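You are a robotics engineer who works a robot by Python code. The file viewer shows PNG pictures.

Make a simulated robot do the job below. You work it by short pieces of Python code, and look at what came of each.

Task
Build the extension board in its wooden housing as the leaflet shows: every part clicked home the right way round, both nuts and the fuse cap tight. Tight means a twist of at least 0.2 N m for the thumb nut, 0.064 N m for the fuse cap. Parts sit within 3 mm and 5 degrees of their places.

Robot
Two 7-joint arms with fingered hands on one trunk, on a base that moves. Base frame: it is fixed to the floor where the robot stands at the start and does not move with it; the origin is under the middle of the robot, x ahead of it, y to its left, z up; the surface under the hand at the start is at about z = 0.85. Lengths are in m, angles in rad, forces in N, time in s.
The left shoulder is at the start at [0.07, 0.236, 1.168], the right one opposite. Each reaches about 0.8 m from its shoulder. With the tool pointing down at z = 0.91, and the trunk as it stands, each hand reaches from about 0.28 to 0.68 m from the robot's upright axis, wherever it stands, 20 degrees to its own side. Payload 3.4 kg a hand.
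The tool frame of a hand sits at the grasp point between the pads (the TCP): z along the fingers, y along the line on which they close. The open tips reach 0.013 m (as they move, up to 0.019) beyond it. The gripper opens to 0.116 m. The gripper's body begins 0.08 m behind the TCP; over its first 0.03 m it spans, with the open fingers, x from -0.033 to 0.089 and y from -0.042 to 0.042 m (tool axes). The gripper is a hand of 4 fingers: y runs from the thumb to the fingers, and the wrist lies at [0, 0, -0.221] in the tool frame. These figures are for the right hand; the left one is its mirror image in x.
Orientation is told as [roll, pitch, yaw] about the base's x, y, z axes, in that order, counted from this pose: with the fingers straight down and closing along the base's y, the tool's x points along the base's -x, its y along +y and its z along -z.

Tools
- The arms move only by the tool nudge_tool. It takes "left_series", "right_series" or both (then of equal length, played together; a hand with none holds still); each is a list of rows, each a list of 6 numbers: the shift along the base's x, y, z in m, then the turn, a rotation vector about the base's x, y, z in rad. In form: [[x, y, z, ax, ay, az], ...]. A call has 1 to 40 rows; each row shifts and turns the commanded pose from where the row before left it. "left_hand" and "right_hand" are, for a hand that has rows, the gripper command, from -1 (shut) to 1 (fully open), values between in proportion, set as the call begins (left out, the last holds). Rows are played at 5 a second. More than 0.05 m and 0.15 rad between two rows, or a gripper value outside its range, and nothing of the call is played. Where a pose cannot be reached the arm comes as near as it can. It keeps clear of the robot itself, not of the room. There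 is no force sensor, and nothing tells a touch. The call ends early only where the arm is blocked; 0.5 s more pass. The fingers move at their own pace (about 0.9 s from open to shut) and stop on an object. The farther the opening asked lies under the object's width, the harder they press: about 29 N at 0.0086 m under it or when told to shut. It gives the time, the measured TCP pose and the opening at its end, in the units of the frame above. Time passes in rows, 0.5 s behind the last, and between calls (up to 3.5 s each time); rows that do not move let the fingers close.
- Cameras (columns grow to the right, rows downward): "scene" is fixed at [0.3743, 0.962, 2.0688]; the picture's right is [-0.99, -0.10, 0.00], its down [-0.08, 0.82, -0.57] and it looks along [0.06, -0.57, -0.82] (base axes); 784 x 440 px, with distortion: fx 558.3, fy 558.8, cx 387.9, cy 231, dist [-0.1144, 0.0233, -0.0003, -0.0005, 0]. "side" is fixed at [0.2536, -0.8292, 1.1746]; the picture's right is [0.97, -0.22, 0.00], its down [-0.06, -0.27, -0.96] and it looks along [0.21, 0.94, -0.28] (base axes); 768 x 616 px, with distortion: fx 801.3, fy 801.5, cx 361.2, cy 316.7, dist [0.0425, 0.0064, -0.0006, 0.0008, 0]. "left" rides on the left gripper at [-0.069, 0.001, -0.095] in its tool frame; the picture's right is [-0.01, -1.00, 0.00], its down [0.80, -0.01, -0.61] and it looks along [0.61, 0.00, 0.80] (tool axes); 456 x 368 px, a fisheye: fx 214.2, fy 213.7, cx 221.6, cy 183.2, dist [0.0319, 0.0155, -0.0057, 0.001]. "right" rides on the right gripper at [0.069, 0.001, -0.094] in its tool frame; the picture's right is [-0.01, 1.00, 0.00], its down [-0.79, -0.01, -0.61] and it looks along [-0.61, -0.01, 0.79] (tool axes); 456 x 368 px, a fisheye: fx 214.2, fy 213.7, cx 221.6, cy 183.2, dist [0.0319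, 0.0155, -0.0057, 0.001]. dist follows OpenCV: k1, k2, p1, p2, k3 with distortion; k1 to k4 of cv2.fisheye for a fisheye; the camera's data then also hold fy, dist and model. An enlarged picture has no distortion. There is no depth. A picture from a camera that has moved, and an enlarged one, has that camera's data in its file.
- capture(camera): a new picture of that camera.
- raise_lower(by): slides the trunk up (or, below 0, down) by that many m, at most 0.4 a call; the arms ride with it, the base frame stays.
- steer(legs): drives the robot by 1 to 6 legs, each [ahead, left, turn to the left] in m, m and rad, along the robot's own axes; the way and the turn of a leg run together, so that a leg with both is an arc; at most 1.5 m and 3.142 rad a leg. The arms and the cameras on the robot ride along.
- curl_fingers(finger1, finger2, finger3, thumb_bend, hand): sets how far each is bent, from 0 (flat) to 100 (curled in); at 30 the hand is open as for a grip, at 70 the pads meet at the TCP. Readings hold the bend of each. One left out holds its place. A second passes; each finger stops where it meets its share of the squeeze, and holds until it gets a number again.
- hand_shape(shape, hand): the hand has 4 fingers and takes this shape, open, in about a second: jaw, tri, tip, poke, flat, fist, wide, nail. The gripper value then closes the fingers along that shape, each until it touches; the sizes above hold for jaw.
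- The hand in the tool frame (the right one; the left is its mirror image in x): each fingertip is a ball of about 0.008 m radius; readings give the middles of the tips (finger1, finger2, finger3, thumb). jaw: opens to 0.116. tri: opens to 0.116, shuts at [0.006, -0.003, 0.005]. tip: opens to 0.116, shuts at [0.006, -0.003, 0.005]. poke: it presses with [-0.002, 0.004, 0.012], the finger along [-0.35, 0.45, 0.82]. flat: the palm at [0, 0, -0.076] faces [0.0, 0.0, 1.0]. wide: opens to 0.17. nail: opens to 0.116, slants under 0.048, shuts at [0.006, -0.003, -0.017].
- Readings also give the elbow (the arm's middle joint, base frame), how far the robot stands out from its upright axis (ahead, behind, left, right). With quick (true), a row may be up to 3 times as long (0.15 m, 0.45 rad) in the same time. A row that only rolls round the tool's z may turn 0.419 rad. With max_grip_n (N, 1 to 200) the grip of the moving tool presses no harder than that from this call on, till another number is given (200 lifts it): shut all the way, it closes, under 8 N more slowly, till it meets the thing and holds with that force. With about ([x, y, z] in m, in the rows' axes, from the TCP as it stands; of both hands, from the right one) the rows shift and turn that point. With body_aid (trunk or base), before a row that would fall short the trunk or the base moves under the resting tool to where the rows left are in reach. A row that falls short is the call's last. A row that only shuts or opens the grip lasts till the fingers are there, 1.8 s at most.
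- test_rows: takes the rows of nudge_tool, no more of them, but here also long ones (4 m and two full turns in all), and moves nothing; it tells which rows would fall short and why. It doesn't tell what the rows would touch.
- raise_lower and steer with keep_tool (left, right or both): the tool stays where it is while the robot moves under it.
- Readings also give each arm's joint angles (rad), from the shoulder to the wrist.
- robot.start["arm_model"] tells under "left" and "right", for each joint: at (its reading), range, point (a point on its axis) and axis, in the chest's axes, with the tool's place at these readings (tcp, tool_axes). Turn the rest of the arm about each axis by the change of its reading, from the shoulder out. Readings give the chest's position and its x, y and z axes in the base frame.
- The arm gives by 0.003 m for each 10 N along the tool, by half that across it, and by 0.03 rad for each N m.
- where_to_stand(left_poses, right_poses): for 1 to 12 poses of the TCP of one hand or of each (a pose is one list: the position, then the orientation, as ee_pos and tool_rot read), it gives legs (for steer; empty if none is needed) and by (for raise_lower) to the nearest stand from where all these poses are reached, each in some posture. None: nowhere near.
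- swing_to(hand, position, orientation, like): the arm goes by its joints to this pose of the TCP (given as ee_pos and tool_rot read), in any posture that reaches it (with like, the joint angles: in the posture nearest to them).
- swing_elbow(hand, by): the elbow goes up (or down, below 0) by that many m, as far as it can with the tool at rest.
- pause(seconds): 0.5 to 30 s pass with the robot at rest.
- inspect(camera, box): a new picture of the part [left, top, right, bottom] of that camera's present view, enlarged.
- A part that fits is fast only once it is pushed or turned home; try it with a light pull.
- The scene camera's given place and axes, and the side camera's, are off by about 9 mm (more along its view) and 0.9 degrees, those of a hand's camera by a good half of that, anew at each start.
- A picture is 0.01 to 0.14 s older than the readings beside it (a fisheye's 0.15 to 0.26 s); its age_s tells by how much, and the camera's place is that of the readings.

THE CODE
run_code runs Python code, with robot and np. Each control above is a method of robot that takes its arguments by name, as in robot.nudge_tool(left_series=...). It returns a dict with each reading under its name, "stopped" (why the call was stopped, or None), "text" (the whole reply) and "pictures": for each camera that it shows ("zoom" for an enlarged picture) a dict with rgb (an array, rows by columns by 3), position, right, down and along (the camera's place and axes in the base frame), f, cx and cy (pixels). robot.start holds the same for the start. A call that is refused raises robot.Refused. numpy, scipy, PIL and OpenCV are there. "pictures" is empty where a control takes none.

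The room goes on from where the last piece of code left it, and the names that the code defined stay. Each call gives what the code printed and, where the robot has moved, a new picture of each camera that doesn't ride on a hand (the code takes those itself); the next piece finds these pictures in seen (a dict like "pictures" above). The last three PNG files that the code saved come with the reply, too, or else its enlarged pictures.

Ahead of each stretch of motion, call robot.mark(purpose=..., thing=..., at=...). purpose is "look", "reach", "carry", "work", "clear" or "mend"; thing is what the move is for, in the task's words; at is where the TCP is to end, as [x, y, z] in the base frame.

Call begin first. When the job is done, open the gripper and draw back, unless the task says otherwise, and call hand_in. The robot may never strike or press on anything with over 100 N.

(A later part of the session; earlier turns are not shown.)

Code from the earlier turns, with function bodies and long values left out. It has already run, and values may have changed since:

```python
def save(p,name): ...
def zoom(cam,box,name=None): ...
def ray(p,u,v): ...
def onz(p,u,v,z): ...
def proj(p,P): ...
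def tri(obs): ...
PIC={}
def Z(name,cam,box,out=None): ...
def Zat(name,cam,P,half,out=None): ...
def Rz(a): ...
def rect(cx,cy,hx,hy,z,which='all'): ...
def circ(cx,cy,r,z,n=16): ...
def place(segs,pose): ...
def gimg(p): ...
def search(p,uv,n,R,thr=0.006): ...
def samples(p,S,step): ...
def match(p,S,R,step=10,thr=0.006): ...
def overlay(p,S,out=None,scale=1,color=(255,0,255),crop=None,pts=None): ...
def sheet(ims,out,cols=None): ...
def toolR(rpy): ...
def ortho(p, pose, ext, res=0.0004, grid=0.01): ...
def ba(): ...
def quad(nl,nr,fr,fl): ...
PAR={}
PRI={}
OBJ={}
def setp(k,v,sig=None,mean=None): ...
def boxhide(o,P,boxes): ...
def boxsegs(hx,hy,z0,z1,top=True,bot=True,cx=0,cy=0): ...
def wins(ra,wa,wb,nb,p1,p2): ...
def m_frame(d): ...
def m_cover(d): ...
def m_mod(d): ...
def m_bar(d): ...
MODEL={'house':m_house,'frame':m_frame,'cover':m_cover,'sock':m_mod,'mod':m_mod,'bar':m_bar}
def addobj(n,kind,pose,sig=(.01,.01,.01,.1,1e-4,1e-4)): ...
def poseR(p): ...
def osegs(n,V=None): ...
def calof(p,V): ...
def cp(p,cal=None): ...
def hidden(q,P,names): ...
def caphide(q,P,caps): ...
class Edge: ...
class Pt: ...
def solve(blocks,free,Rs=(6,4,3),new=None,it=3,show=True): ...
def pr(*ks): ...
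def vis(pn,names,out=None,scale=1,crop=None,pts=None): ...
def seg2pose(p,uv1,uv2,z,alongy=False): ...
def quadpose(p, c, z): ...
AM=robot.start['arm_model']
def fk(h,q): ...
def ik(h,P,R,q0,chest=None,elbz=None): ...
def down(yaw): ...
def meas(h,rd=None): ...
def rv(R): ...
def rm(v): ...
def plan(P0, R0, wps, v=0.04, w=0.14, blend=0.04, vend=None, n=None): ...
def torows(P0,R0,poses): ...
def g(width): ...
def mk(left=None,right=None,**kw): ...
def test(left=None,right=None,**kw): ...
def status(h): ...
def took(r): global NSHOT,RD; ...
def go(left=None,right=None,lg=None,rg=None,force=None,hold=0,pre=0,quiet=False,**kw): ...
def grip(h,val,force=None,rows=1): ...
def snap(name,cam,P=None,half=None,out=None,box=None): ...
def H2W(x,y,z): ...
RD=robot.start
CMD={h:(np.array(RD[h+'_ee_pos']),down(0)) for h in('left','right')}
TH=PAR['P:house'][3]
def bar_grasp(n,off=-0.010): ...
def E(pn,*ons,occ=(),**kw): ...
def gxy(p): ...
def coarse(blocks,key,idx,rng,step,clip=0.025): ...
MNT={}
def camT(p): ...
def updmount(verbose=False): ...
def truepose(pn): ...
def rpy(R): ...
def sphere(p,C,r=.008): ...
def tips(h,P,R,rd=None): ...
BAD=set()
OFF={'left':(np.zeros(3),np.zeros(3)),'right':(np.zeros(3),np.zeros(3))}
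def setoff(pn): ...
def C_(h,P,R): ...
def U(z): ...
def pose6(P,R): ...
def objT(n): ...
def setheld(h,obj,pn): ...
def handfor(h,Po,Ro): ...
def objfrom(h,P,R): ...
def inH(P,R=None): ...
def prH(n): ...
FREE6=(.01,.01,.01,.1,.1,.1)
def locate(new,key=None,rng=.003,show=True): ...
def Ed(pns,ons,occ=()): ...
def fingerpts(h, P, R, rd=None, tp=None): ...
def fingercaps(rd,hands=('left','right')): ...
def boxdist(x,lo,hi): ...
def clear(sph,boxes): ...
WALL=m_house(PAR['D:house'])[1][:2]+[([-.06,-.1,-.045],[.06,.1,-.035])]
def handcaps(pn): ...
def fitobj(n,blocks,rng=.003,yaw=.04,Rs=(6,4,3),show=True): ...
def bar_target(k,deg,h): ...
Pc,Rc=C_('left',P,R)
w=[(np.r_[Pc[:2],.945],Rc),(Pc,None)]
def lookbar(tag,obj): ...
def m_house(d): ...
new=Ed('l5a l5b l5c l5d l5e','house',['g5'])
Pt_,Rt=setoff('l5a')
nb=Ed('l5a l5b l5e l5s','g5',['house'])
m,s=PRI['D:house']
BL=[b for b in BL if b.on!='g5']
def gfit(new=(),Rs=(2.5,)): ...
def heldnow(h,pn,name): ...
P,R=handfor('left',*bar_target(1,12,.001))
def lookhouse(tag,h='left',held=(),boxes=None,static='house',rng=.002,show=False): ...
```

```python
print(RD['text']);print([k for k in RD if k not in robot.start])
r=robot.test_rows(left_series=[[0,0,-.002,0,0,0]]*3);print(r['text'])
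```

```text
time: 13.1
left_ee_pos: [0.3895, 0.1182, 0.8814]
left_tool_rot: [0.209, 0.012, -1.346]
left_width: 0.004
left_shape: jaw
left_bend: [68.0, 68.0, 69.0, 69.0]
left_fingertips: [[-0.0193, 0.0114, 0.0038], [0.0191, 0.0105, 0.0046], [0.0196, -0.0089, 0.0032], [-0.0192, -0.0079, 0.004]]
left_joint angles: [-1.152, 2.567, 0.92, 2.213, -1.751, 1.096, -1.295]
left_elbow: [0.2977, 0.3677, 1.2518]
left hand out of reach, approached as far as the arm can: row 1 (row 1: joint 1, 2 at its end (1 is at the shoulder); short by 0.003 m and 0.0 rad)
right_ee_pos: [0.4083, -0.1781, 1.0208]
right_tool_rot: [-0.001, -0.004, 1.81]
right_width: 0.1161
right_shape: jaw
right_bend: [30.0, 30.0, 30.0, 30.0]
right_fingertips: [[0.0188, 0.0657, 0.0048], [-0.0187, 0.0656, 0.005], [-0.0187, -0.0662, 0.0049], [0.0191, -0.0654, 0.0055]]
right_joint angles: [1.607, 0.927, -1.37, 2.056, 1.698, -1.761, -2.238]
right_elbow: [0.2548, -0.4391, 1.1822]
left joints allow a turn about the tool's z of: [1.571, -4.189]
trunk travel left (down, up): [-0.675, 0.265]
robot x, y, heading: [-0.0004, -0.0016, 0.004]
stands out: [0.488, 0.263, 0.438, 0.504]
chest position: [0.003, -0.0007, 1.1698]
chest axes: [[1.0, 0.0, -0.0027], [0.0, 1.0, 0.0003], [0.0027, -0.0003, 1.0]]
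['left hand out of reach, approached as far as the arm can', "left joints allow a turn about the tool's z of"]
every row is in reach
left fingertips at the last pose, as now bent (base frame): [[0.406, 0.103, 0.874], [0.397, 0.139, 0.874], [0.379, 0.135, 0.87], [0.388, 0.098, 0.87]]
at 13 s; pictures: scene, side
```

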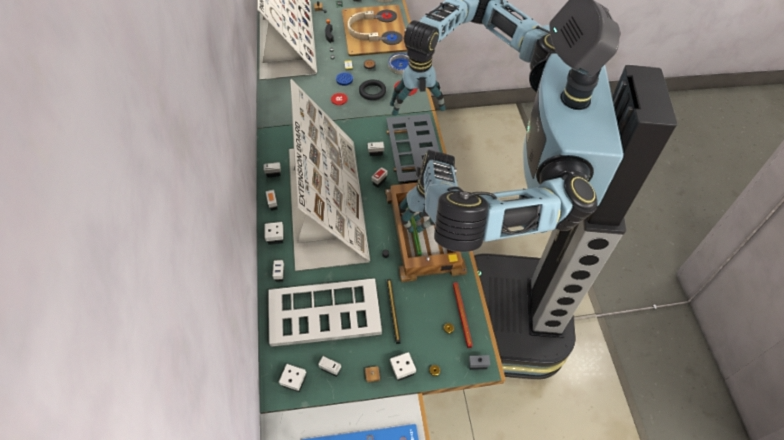

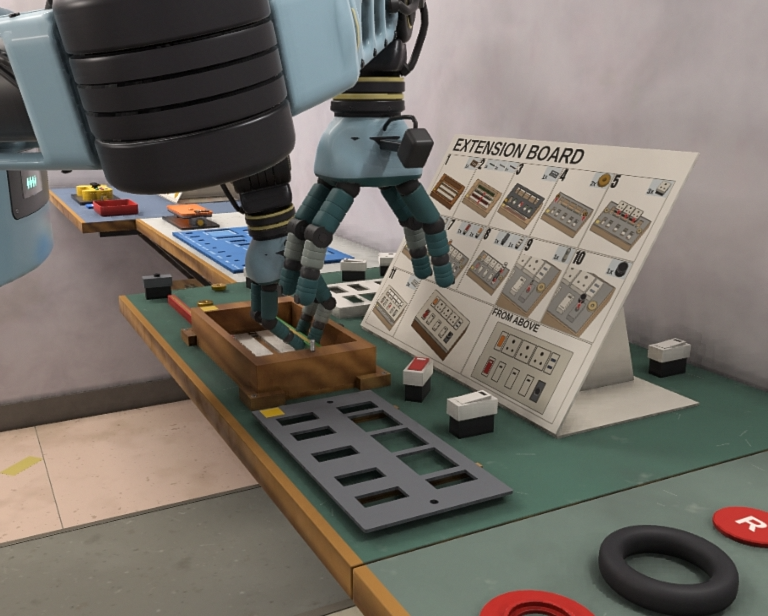

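```python
BL=[b for b in BL if not b.pn.startswith('l6')];BAD.add(PIC['l6a']['shot'])
q0=np.array(RD['left_joint angles']);c0=np.array(RD['chest position'])
P,R=handfor('left',*bar_target(1,12,-.001))
rg=np.array(AM['left']['range'])
def margin(h,P,R,q0,chest):
    best=None
    rg=np.array(AM[h]['range'])
    for ez in np.arange(.95,1.42,.01):
        q,e,pts,_=ik(h,P,R,q0,chest,ez)
        m=np.minimum(q-rg[:,0],rg[:,1]-q).min()
        if e<5e-4 and(best is None or m>best[0]): best=(round(m,3),q.round(2),pts[3].round(3))
    return best
for dz in(0,-.02,-.04,-.06): print(dz,margin('left',P,R,q0,np.r_[c0+U(dz),.004]))
print('other branch',margin('left',P,R,np.array([1.3,.4,-1.3,2.2,-1.7,1.6,-1.3]),np.r_[c0,.004]))
P2,R2=handfor('left',*bar_target(-1,12,-.001))
print('red, other branch',margin('left',P2,R2,np.array([1.3,.4,-1.3,2.2,-1.7,1.6,-1.3]),np.r_[c0,.004]))
```

```text
0 None
-0.02 (np.float64(0.0), array([-1.13,  2.57,  0.93,  2.21, -1.71,  1.1 , -1.34]), array([0.295, 0.364, 1.239]))
-0.04 (np.float64(0.031), array([-1.12,  2.53,  0.99,  2.22, -1.67,  1.17, -1.37]), array([0.289, 0.373, 1.22 ]))
-0.06 (np.float64(0.055), array([-1.07,  2.51,  1.02,  2.23, -1.6 ,  1.19, -1.4 ]), array([0.283, 0.376, 1.21 ]))
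other branch (np.float64(0.327), array([ 1.29,  0.75, -1.57,  2.19, -2.06,  1.57, -1.48]), array([0.28, 0.4 , 1.11]))
red, other branch (np.float64(0.438), array([ 1.83,  0.64, -2.1 ,  2.08, -1.34,  1.16, -1.64]), array([0.3  , 0.377, 1.216]))
at 13 s; pictures: none, as the robot has not moved
```

```python
src=open('lib4.py').read().replace("""    for h in PO:
        CMD[h]=PO[h][-1]
        if r.get('stopped'): print(r['text']);CMD[h]=meas(h)
        if not quiet: status(h)
    if r.get('stopped'): raise RuntimeError('stopped')""","""    bad=r.get('stopped') or [k for k in r if 'out of reach' in k or 'short' in k]
    for k in r:
        if k not in robot.start and 'allow a turn' not in k: print('NOTE',k,r[k])
    for h in PO:
        CMD[h]=PO[h][-1]
        if bad: CMD[h]=meas(h);OFF[h]=(np.zeros(3),np.zeros(3))
        if not quiet: status(h);print('    q',np.round(r[h+'_joint angles'],2),'elb',r[h+'_elbow'])
    if bad: print(r['text']);raise RuntimeError('stopped')""");open('lib4.py','w').write(src);exec(src)
robot.mark(purpose='mend',thing='green bar',at=H2W(.03,-.01,-.015).tolist())
r=robot.raise_lower(by=-0.05,keep_tool='both');took(r);print(r['text'])
CMD['left']=meas('left');OFF['left']=(np.zeros(3),np.zeros(3))
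ns=lookhouse('l7',held=['g5'],rng=.003)
sheet([vis('l7'+c,['house','g5']) for c in'ab'],'z1.png',2)
```

```text
time: 14.6
left_ee_pos: [0.3897, 0.1186, 0.8817]
left_tool_rot: [0.209, 0.01, -1.346]
left_width: 0.004
left_shape: jaw
left_bend: [68.0, 68.0, 69.0, 69.0]
left_fingertips: [[-0.0193, 0.0114, 0.0038], [0.0191, 0.0105, 0.0046], [0.0196, -0.0089, 0.0032], [-0.0192, -0.0079, 0.004]]
left_joint angles: [-1.049, 2.508, 1.009, 2.244, -1.597, 1.182, -1.379]
left_elbow: [0.2806, 0.3786, 1.2221]
right_ee_pos: [0.4084, -0.1783, 1.0211]
right_tool_rot: [-0.001, -0.004, 1.81]
right_width: 0.1161
right_shape: jaw
right_bend: [30.0, 30.0, 30.0, 30.0]
right_fingertips: [[0.0188, 0.0657, 0.0048], [-0.0187, 0.0656, 0.005], [-0.0187, -0.0662, 0.0049], [0.0191, -0.0654, 0.0055]]
right_joint angles: [1.707, 0.89, -1.314, 1.99, 1.805, -1.859, -2.234]
right_elbow: [0.2641, -0.4347, 1.1507]
trunk travel left (down, up): [-0.625, 0.315]
robot x, y, heading: [-0.0004, -0.0016, 0.004]
stands out: [0.488, 0.263, 0.45, 0.499]
chest position: [0.0027, -0.0007, 1.1173]
chest axes: [[1.0, 0.0, -0.0027], [0.0, 1.0, 0.0003], [0.0027, -0.0003, 1.0]]
 fit [0.14 0.23 0.1  0.23 0.16] [ 0.7 -0.5 -1.6 -0.4 -1.7 -2.5]
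 true left [0.3897 0.1177 0.8827] [ 0.2117  0.0101 -1.3444] true-cmd [ 0.   -0.88  1.02] [ 0.7 -2.6  1.6]
  g5 in housing frame mm [ 27.67   1.34 -13.2 ] rot mrad [  -6.4 -211.5    9.2] +- [0.21 0.37 0.14 1.1  1.26 3.26]
at 15 s; pictures: scene, side, z1.png
```

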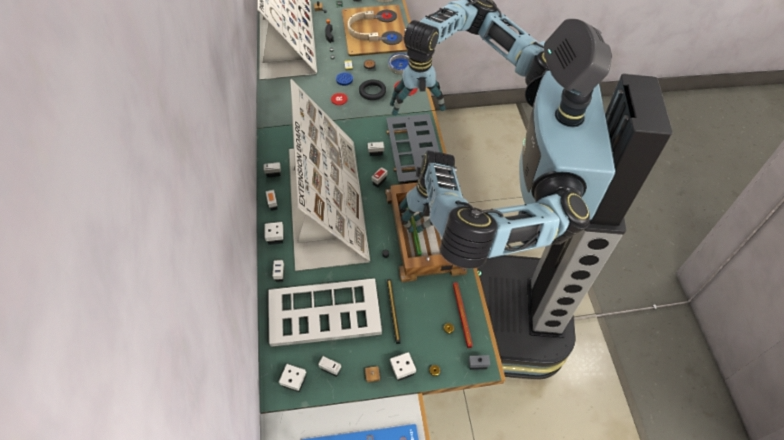

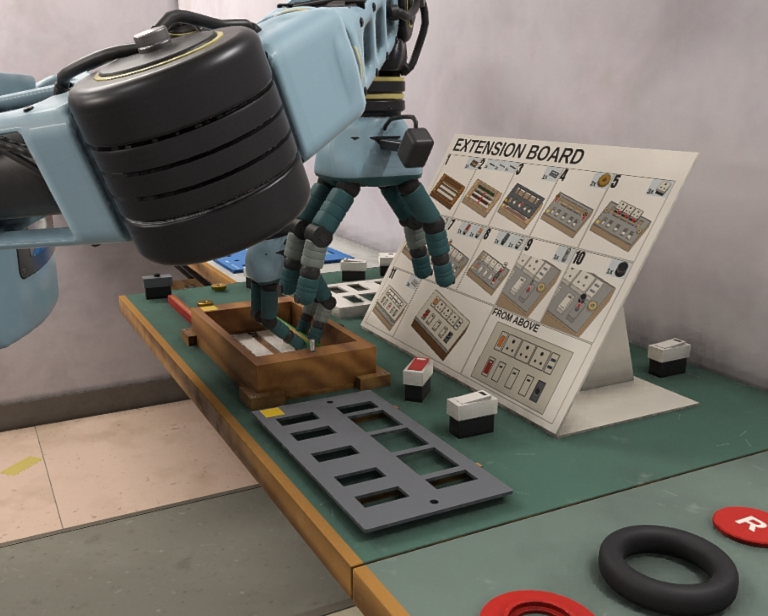

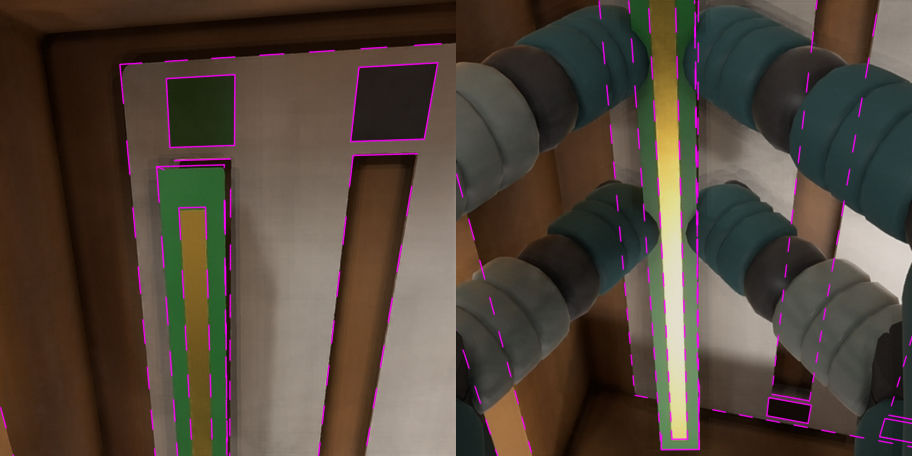

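```python
robot.mark(purpose='carry',thing='green bar',at=H2W(.03,-.01,-.02).tolist())
P,R=handfor('left',*bar_target(1,12,.001))
go(left=[C_('left',P,R)],v=.004)
ns=lookhouse('l8',held=['g5'])
print('target',inH(*bar_target(1,12,.001)))
snap('l8z','left',box=[190,20,252,82])
sheet([vis('l8'+c,['house','g5']) for c in'zb'],'z1.png',2)
```

```text
left t=15.6 [0.3918 0.1169 0.8762] [ 0.211  0.013 -1.355] w 0.0041 meas-cmd [ 0.3 -0.8  1.6] [-2.2 -4.8 -1.1]
    q [-1.06  2.52  1.    2.24 -1.61  1.17 -1.38] elb [0.2816, 0.3765, 1.2198]
 fit [0.17 0.28 0.1  0.17 0.17] [ 0.4  1.4 -0.4 -1.3 -1.2 -0.6]
 true left [0.3915 0.117  0.8759] [ 0.2089  0.0112 -1.3533] true-cmd [-0.05 -0.68  1.33] [-4.5 -3.1  0.6]
  g5 in housing frame mm [ 29.29   0.19 -19.99] rot mrad [  -5.2 -208.6    0.2] +- [0.21 0.37 0.14 1.1  1.26 3.26]
target (array([ 0.0293,  0.    , -0.0202]), array([ 0.    , -0.2094,  0.    ]))
at 16 s; pictures: scene, side, z1.png
```

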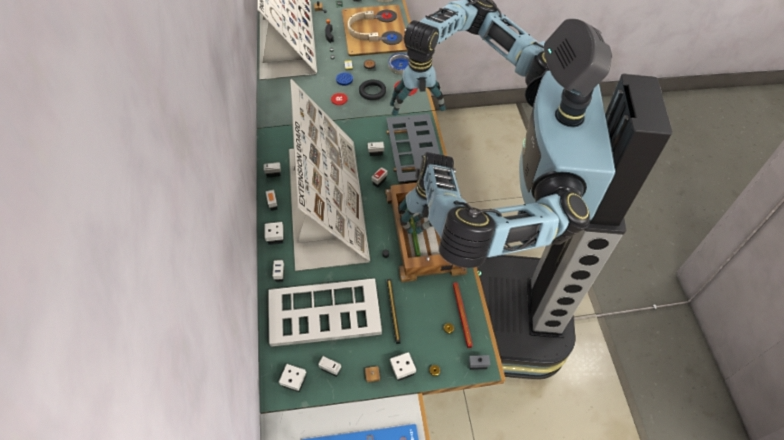

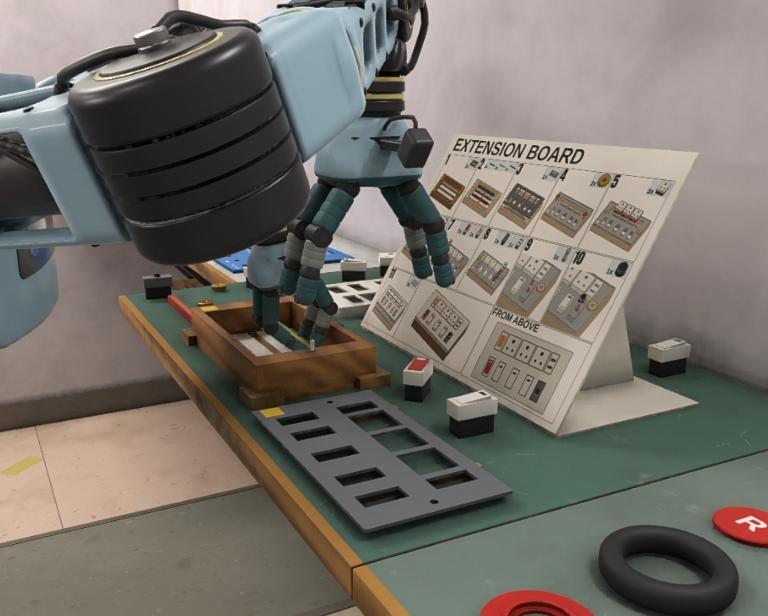

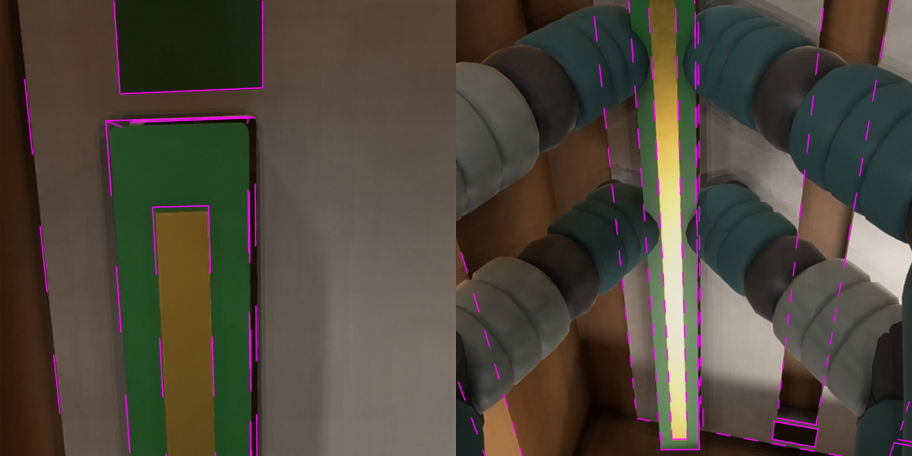

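```python
Po,Ro=bar_target(1,12,-.0007);Po=Po+Rz(TH)@[0,-.0003,0]
P,R=handfor('left',Po,Ro)
go(left=[C_('left',P,R)],v=.002)
ns=lookhouse('l9',held=['g5'])
print('target',inH(Po,Ro))
snap('l9z','left',box=[190,20,252,82])
sheet([vis('l9'+c,['house','g5']) for c in'zb'],'z1.png',2)
```

```text
left t=16.4 [0.3914 0.1165 0.8758] [ 0.209  0.018 -1.355] w 0.005 meas-cmd [-0.2 -0.7  3.2] [-2.9 -2.1 -2. ]
    q [-1.06  2.53  1.    2.23 -1.61  1.17 -1.38] elb [0.2837, 0.3729, 1.2199]
 fit [0.22 0.34 0.1  0.17 0.17] [ 1.6  1.  -0.8  2.5 -0.2  0.4]
 true left [0.3912 0.1165 0.8756] [ 0.2105  0.0168 -1.3529] true-cmd [-0.41 -0.65  2.99] [-3.8 -3.9  0.1]
  g5 in housing frame mm [ 28.95  -0.19 -20.27] rot mrad [   0.5 -210.4   -0.7] +- [0.21 0.37 0.14 1.1  1.26 3.26]
target (array([ 0.0293, -0.0003, -0.0219]), array([ 0.    , -0.2094,  0.    ]))
at 16 s; pictures: scene, side, z1.png
```

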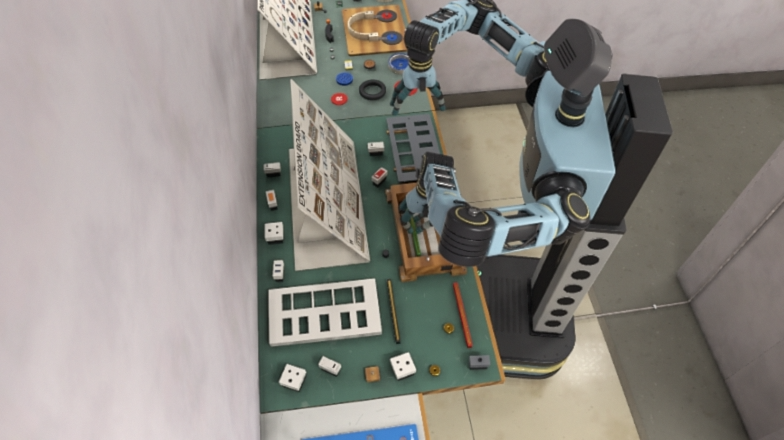

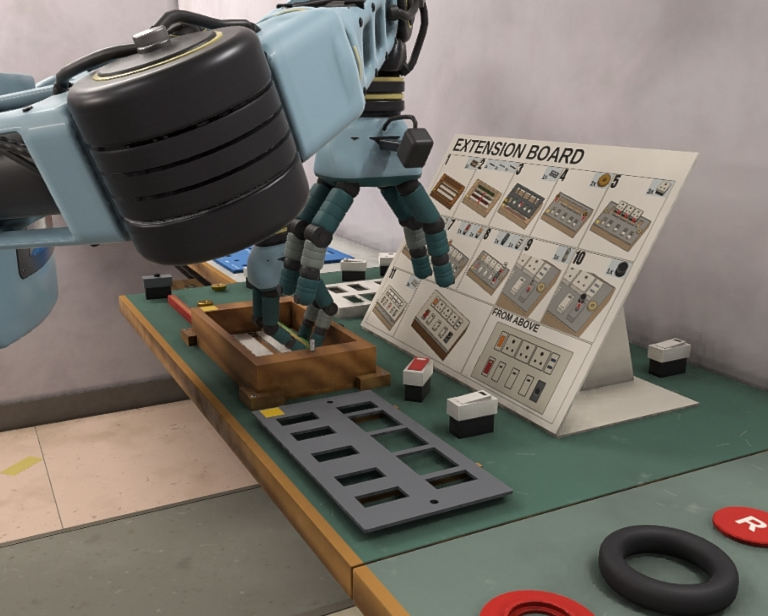

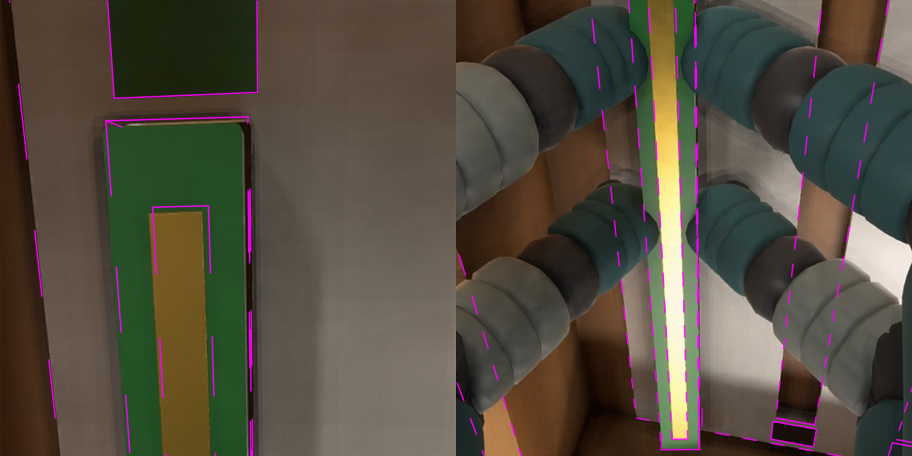

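```python
print(RD['left_fingertips'])
print(clear(fingerpts('left',*truepose('l9a')),WALL))
snap('l9s','side',H2W(0.02,.03,-.02),40)
snap('l9t','scene',H2W(0.02,.05,-.02),30)
snap('r9a','right',H2W(0.02,.03,-.02),30)
S=sum([sphere(PIC['l9s'],c,r) for c,r in fingerpts('left',*truepose('l9a'))[::20]],[])
overlay(PIC['l9s'],S+list(osegs('g5')),'z1.png');vis('l9t',['house','g5'],'z2.png');save(PIC['r9a'],'z3.png')
```

```text
[[-0.0193, 0.0114, 0.0038], [0.02, 0.01, 0.0036], [0.0196, -0.0089, 0.0032], [-0.0192, -0.0079, 0.004]]
[33.3  2.6  2.2]
at 16 s; pictures: z1.png, z2.png, z3.png
```

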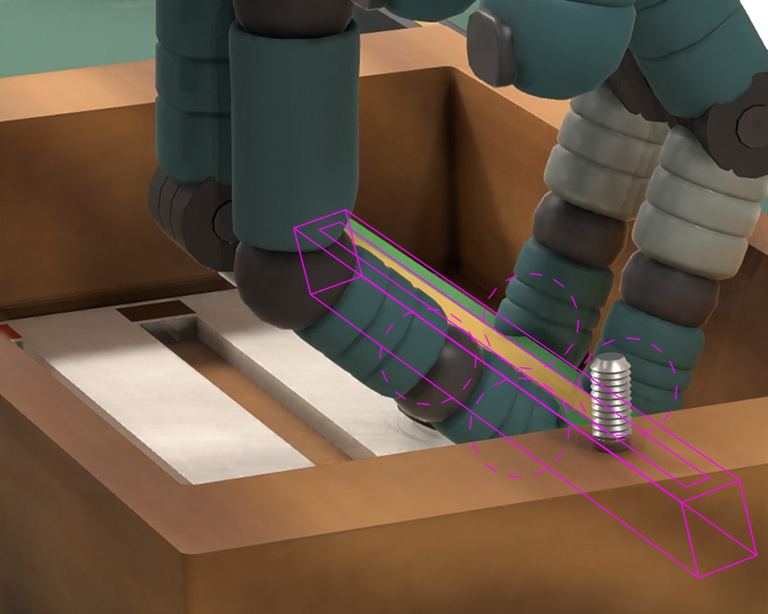

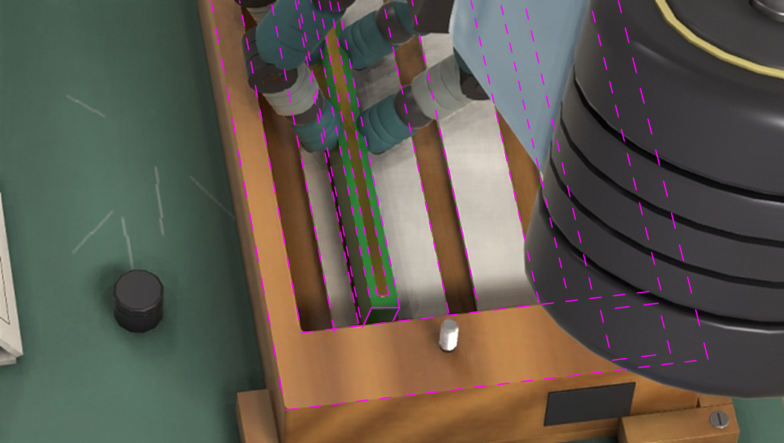

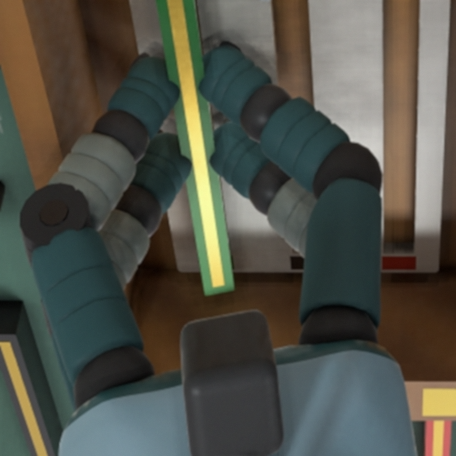

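```python
go(left=[(CMD['left'][0]+U(.0014),None)],v=.002)
grip('left',g(.0125))
print(RD['left_fingertips'])
OFF['left']=(OFF['left'][0]-U(.0014),OFF['left'][1])
ns=lookhouse('l10',held=[])
addobj('g10','bar',np.r_[H2W(.032,0,-.026),PAR['P:house'][3]],FREE6)
snap('l10z','left',box=[190,20,252,82]);snap('l10s','side',H2W(0.02,.03,-.02),40);snap('l10t','scene',H2W(0.02,.05,-.02),30)
sheet([vis('l10'+c,['house','g10']) for c in'zb'],'z1.png',2);vis('l10t',['house','g10'],'z2.png');vis('l10s',['house','g10'],'z3.png')
```

```text
left t=16.9 [0.3917 0.1165 0.8759] [ 0.209  0.018 -1.355] w 0.0044 meas-cmd [ 0.1 -0.7  1.9] [-2.9 -2.1 -2. ]
    q [-1.06  2.53  1.    2.23 -1.61  1.17 -1.38] elb [0.2837, 0.3729, 1.2199]
  left t=18.4 [0.3928 0.1174 0.8754] [ 0.209  0.022 -1.353] w 0.0118 meas-cmd [1.2 0.2 1.4] [ 1.  -1.3 -0. ]
[[-0.0195, 0.0138, 0.0043], [0.0184, 0.014, 0.0052], [0.0184, -0.0134, 0.0038], [-0.0195, -0.0115, 0.0041]]
 fit [0.22 0.43 0.1  0.19 0.34] [ 1.5  0.1 -1.2 -0.8 -0.4  0.3]
 true left [0.3923 0.116  0.8755] [ 0.2093  0.0184 -1.3533] true-cmd [ 0.65 -1.23  1.46] [-2.5 -2.4 -0.3]
at 18 s; pictures: scene, side, z1.png, z2.png, z3.png
```

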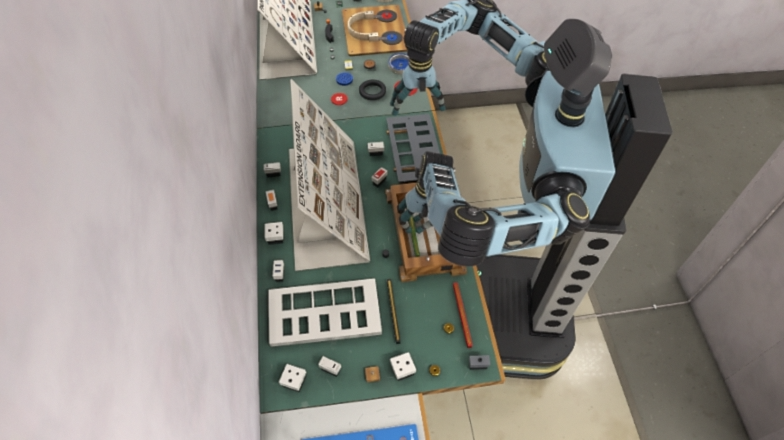

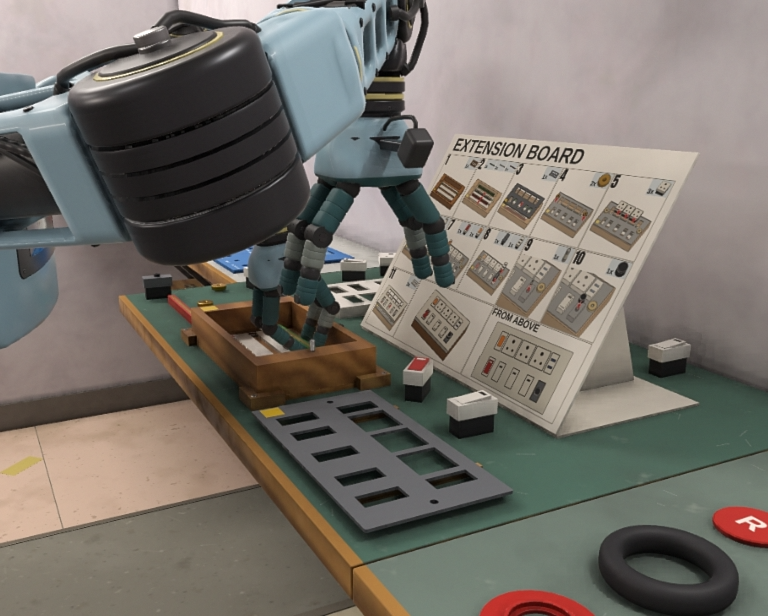

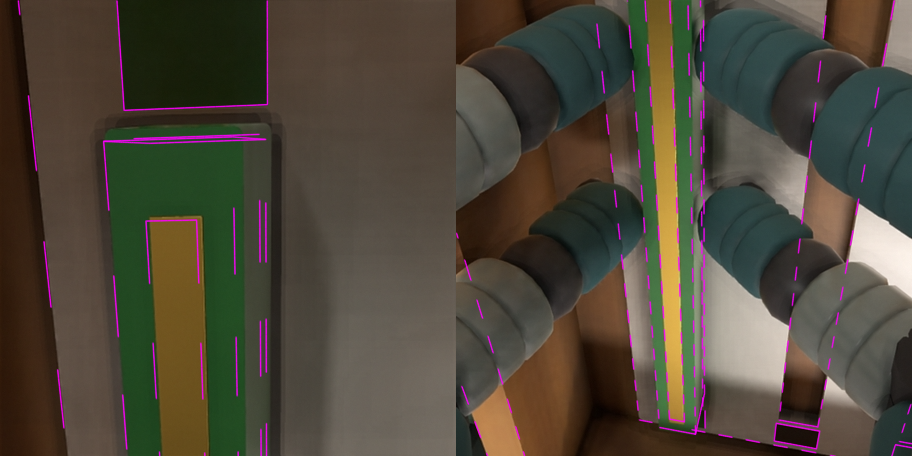

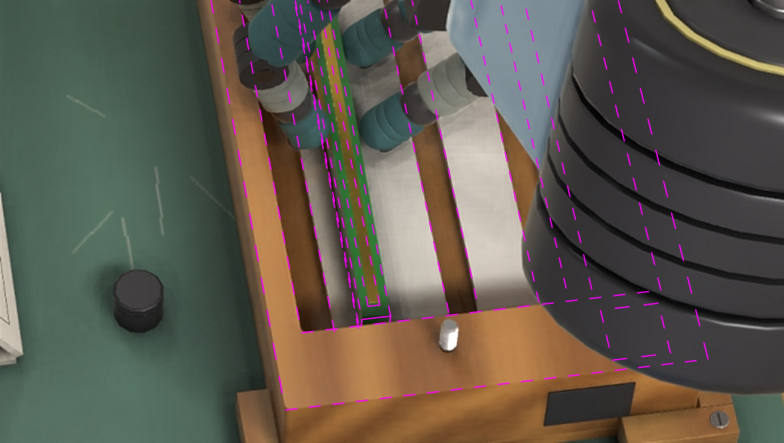

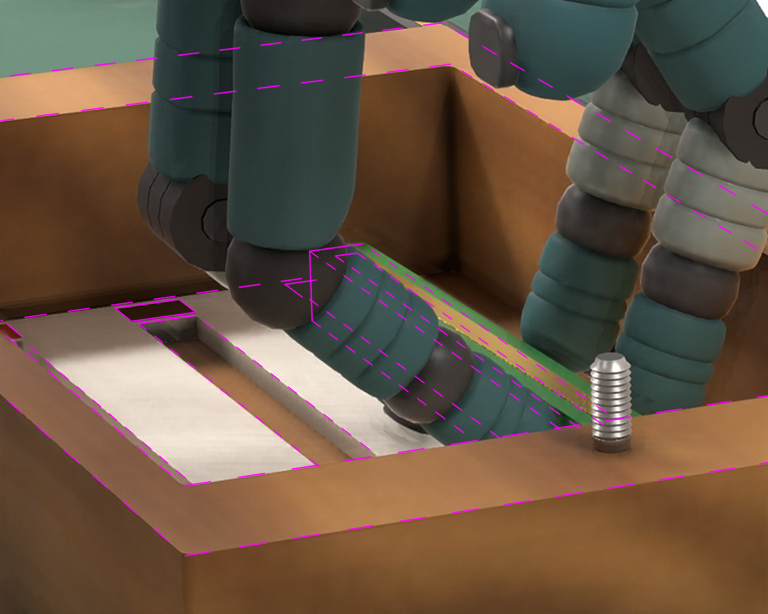

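```python
nb=Ed('l10a l10b l10e l10z l10s l10t','g10',['house'])
PAR['P:g10'][2]+=.001;PAR['P:g10'][4]=-.015
fitobj('g10',nb,rng=0,Rs=(8,6,4,3));prH('g10')
sheet([vis('l10'+c,['house','g10']) for c in'zb']+[PIC['l10z']['rgb']],'z1.png',3)
```

```text
l10a/g10 n80 0.48; l10b/g10 n219 0.22; l10e/g10 n173 0.24; l10z/g10 n38 0.84; l10s/g10 n28 1.92; l10t/g10 n110 1.32
  g10 in housing frame mm [ 31.4   -0.77 -24.38] rot mrad [ -5.7 -44.3  -4.1] +- [0.02 0.01 0.06 0.39 1.17 3.19]
at 18 s; pictures: z1.png
```

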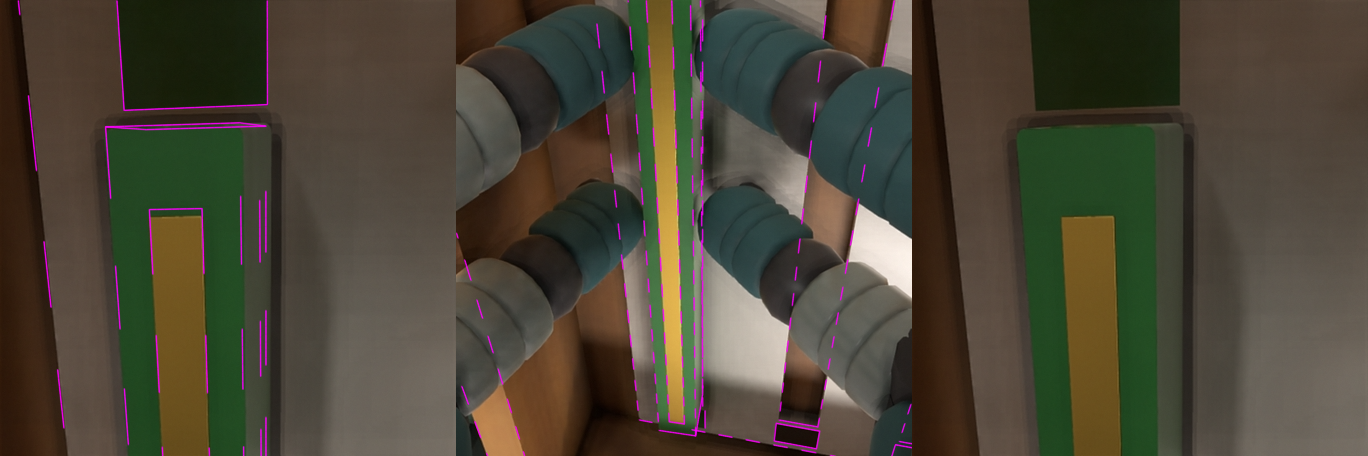

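```python
Rb=down(PAR['P:house'][3]-np.pi/2)
Pp=H2W(.032-.0075,0,-.026+.0095+.005)   # wall-side nails on the bar's middle
robot.mark(purpose='work',thing='green bar',at=Pp.tolist())
w=[(CMD['left'][0]+U(.012)+Rz(TH)@[-.003,0,0],None),C_('left',Pp+U(.016),Rb)]
test(left=w,v=.015,w=.1,blend=.005)
go(left=w,v=.015,w=.1,blend=.005)
ns=lookhouse('l11',held=[],rng=.003)
snap('l11z','left',box=[185,0,247,62]);snap('l11s','side',H2W(0.02,.03,-.02),40);snap('l11t','scene',H2W(0.02,.05,-.02),30)
addobj('g11','bar',np.r_[H2W(.032,0,-.025),PAR['P:house'][3]],FREE6)
nb=Ed('l11a l11b l11e l11z l11s l11t','g11',['house'])
fitobj('g11',nb,rng=0,Rs=(8,6,4,3));prH('g11')
sheet([vis('l11'+c,['house','g11']) for c in'ab']+[PIC['l11z']['rgb']],'z1.png',3);vis('l11s',['house','g11'],'z2.png')
```

```text
5 rows: every row is in reach
left fingertips at the last pose, as now bent (base frame): [[0.404, 0.112, 0.894], [0.395, 0.149, 0.893], [0.369, 0.143, 0.894], [0.38, 0.106, 0.894]]
  left t=20.1 [0.3862 0.127  0.8988] [ 0.001  0.004 -1.335] w 0.0129 meas-cmd [ 0.8 -0.3  1.3] [ 1.6 -2.4 -1.9]
    q [-1.03  2.45  1.02  2.12 -1.3   1.21 -1.64] elb [0.2717, 0.391, 1.2195]
 fit [0.32 0.44 0.1  0.19 0.19] [ 1.   1.2  0.8  2.7 -3.5 -2.8]
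 true left [0.3856 0.127  0.8979] [ 0.0035  0.0016 -1.333 ] true-cmd [ 0.21 -0.29  0.39] [-0.1 -5.4  0.1]
l11a/g11 n118 0.24; l11b/g11 n155 0.40; l11e/g11 n104 0.46; l11z/g11 n40 0.29; l11s/g11 n108 0.65; l11t/g11 n99 0.37
  g11 in housing frame mm [ 32.16   0.31 -24.6 ] rot mrad [2.6 0.6 2. ] +- [0.02 0.02 0.03 0.28 1.13 2.45]
at 20 s; pictures: scene, side, z1.png, z2.png
```

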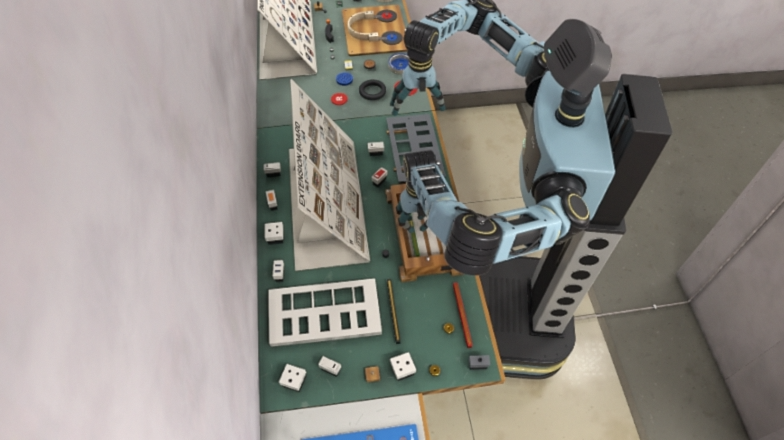

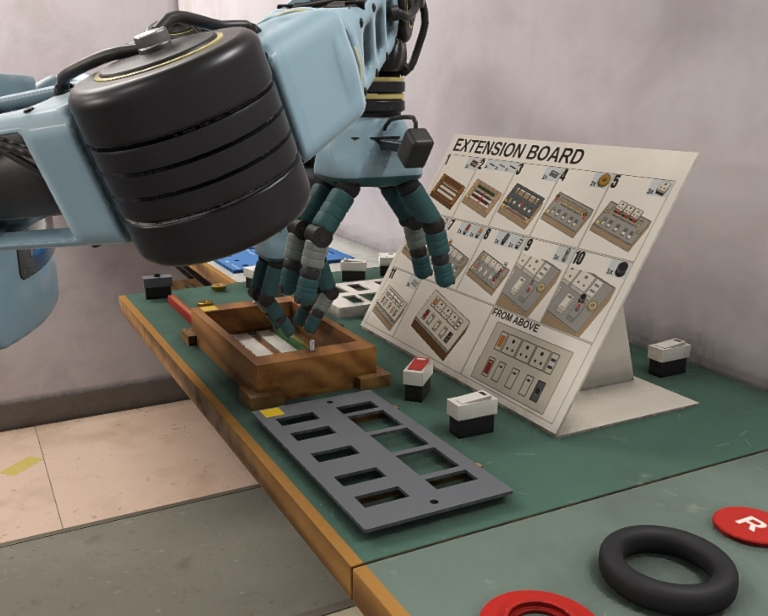

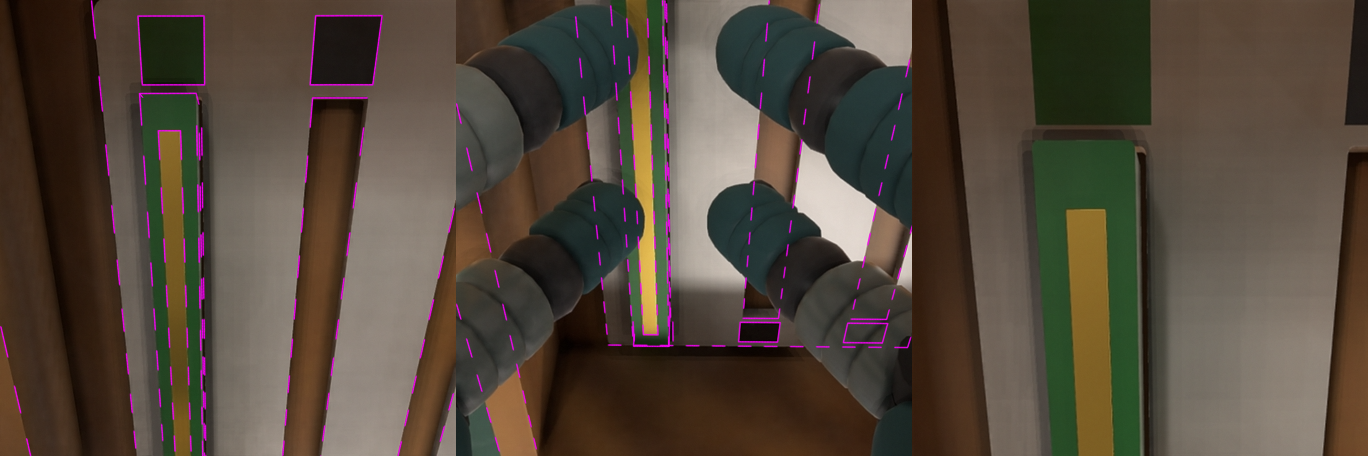

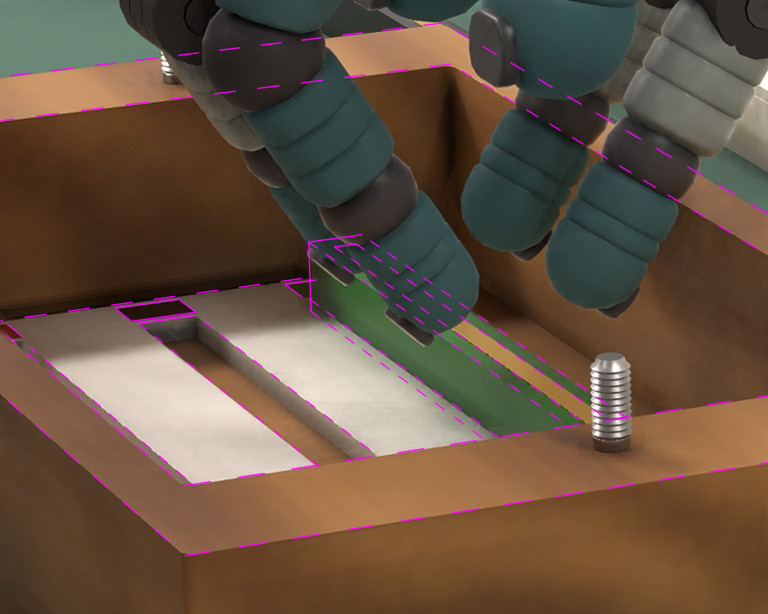

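```python
Pc,Rc=C_('left',Pp,Rb)
go(left=[(Pc+U(.003),Rc)],lg=-1,force=20,v=.008)
go(left=[(Pc-U(.006),Rc)],v=.003,hold=1)
print(RD['left_fingertips'])
off0=OFF['left']
OFF['left']=(meas('left')[0]-CMD['left'][0],off0[1])
ns=lookhouse('l12',held=[],rng=.003)
print('force est',(OFF['left'][0][2]-off0[0][2])/.0003);OFF['left']=off0
snap('l12s','side',H2W(0.02,.03,-.02),40);snap('l12t','scene',H2W(0.02,.05,-.02),30)
addobj('g12','bar',np.r_[H2W(.032,0,-.0255),PAR['P:house'][3]],FREE6)
nb=Ed('l12a l12b l12e l12s l12t','g12',['house'])
fitobj('g12',nb,rng=0,Rs=(8,6,4,3));prH('g12')
sheet([vis('l12'+c,['house','g12']) for c in'ab'],'z1.png',3);vis('l12s',['house','g12'],'z2.png')
```

```text
left t=21.3 [0.3847 0.1246 0.8854] [ 0.001  0.005 -1.335] w 0.0 meas-cmd [-1.1 -1.7 -0.2] [ 5.  -5.2 -1.5]
    q [-1.05  2.46  1.    2.12 -1.33  1.18 -1.62] elb [0.2766, 0.3873, 1.2154]
  left t=22.6 [0.3875 0.1257 0.883 ] [ 0.001  0.004 -1.335] w 0.0 meas-cmd [ 1.7 -0.6  6.4] [ 4.  -5.4 -1.5]
    q [-1.06  2.47  0.99  2.11 -1.34  1.18 -1.63] elb [0.2761, 0.3877, 1.2136]
[[-0.0188, 0.0061, 0.0041], [0.0191, 0.004, 0.0039], [0.019, -0.0048, 0.0057], [-0.0193, -0.0043, 0.004]]
 fit [0.39 0.51 0.21 0.19 0.24] [ 1.8  0.4  1.  -0.8 -4.2 -1.9]
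 true left [0.3866 0.1253 0.8829] [ 0.0033  0.003  -1.3345] true-cmd [ 0.85 -1.05  6.26] [ 3.6 -7.9 -1. ]
force est 19.569476880501036
l12a/g12 n107 0.30; l12b/g12 n89 0.46; l12e/g12 n81 0.35; l12s/g12 n36 0.74; l12t/g12 n76 0.42
  g12 in housing frame mm [ 31.94  -0.07 -25.65] rot mrad [  4.5 -20.3   0.8] +- [0.02 0.05 0.04 0.36 1.16 3.64]
at 23 s; pictures: scene, side, z1.png, z2.png
```

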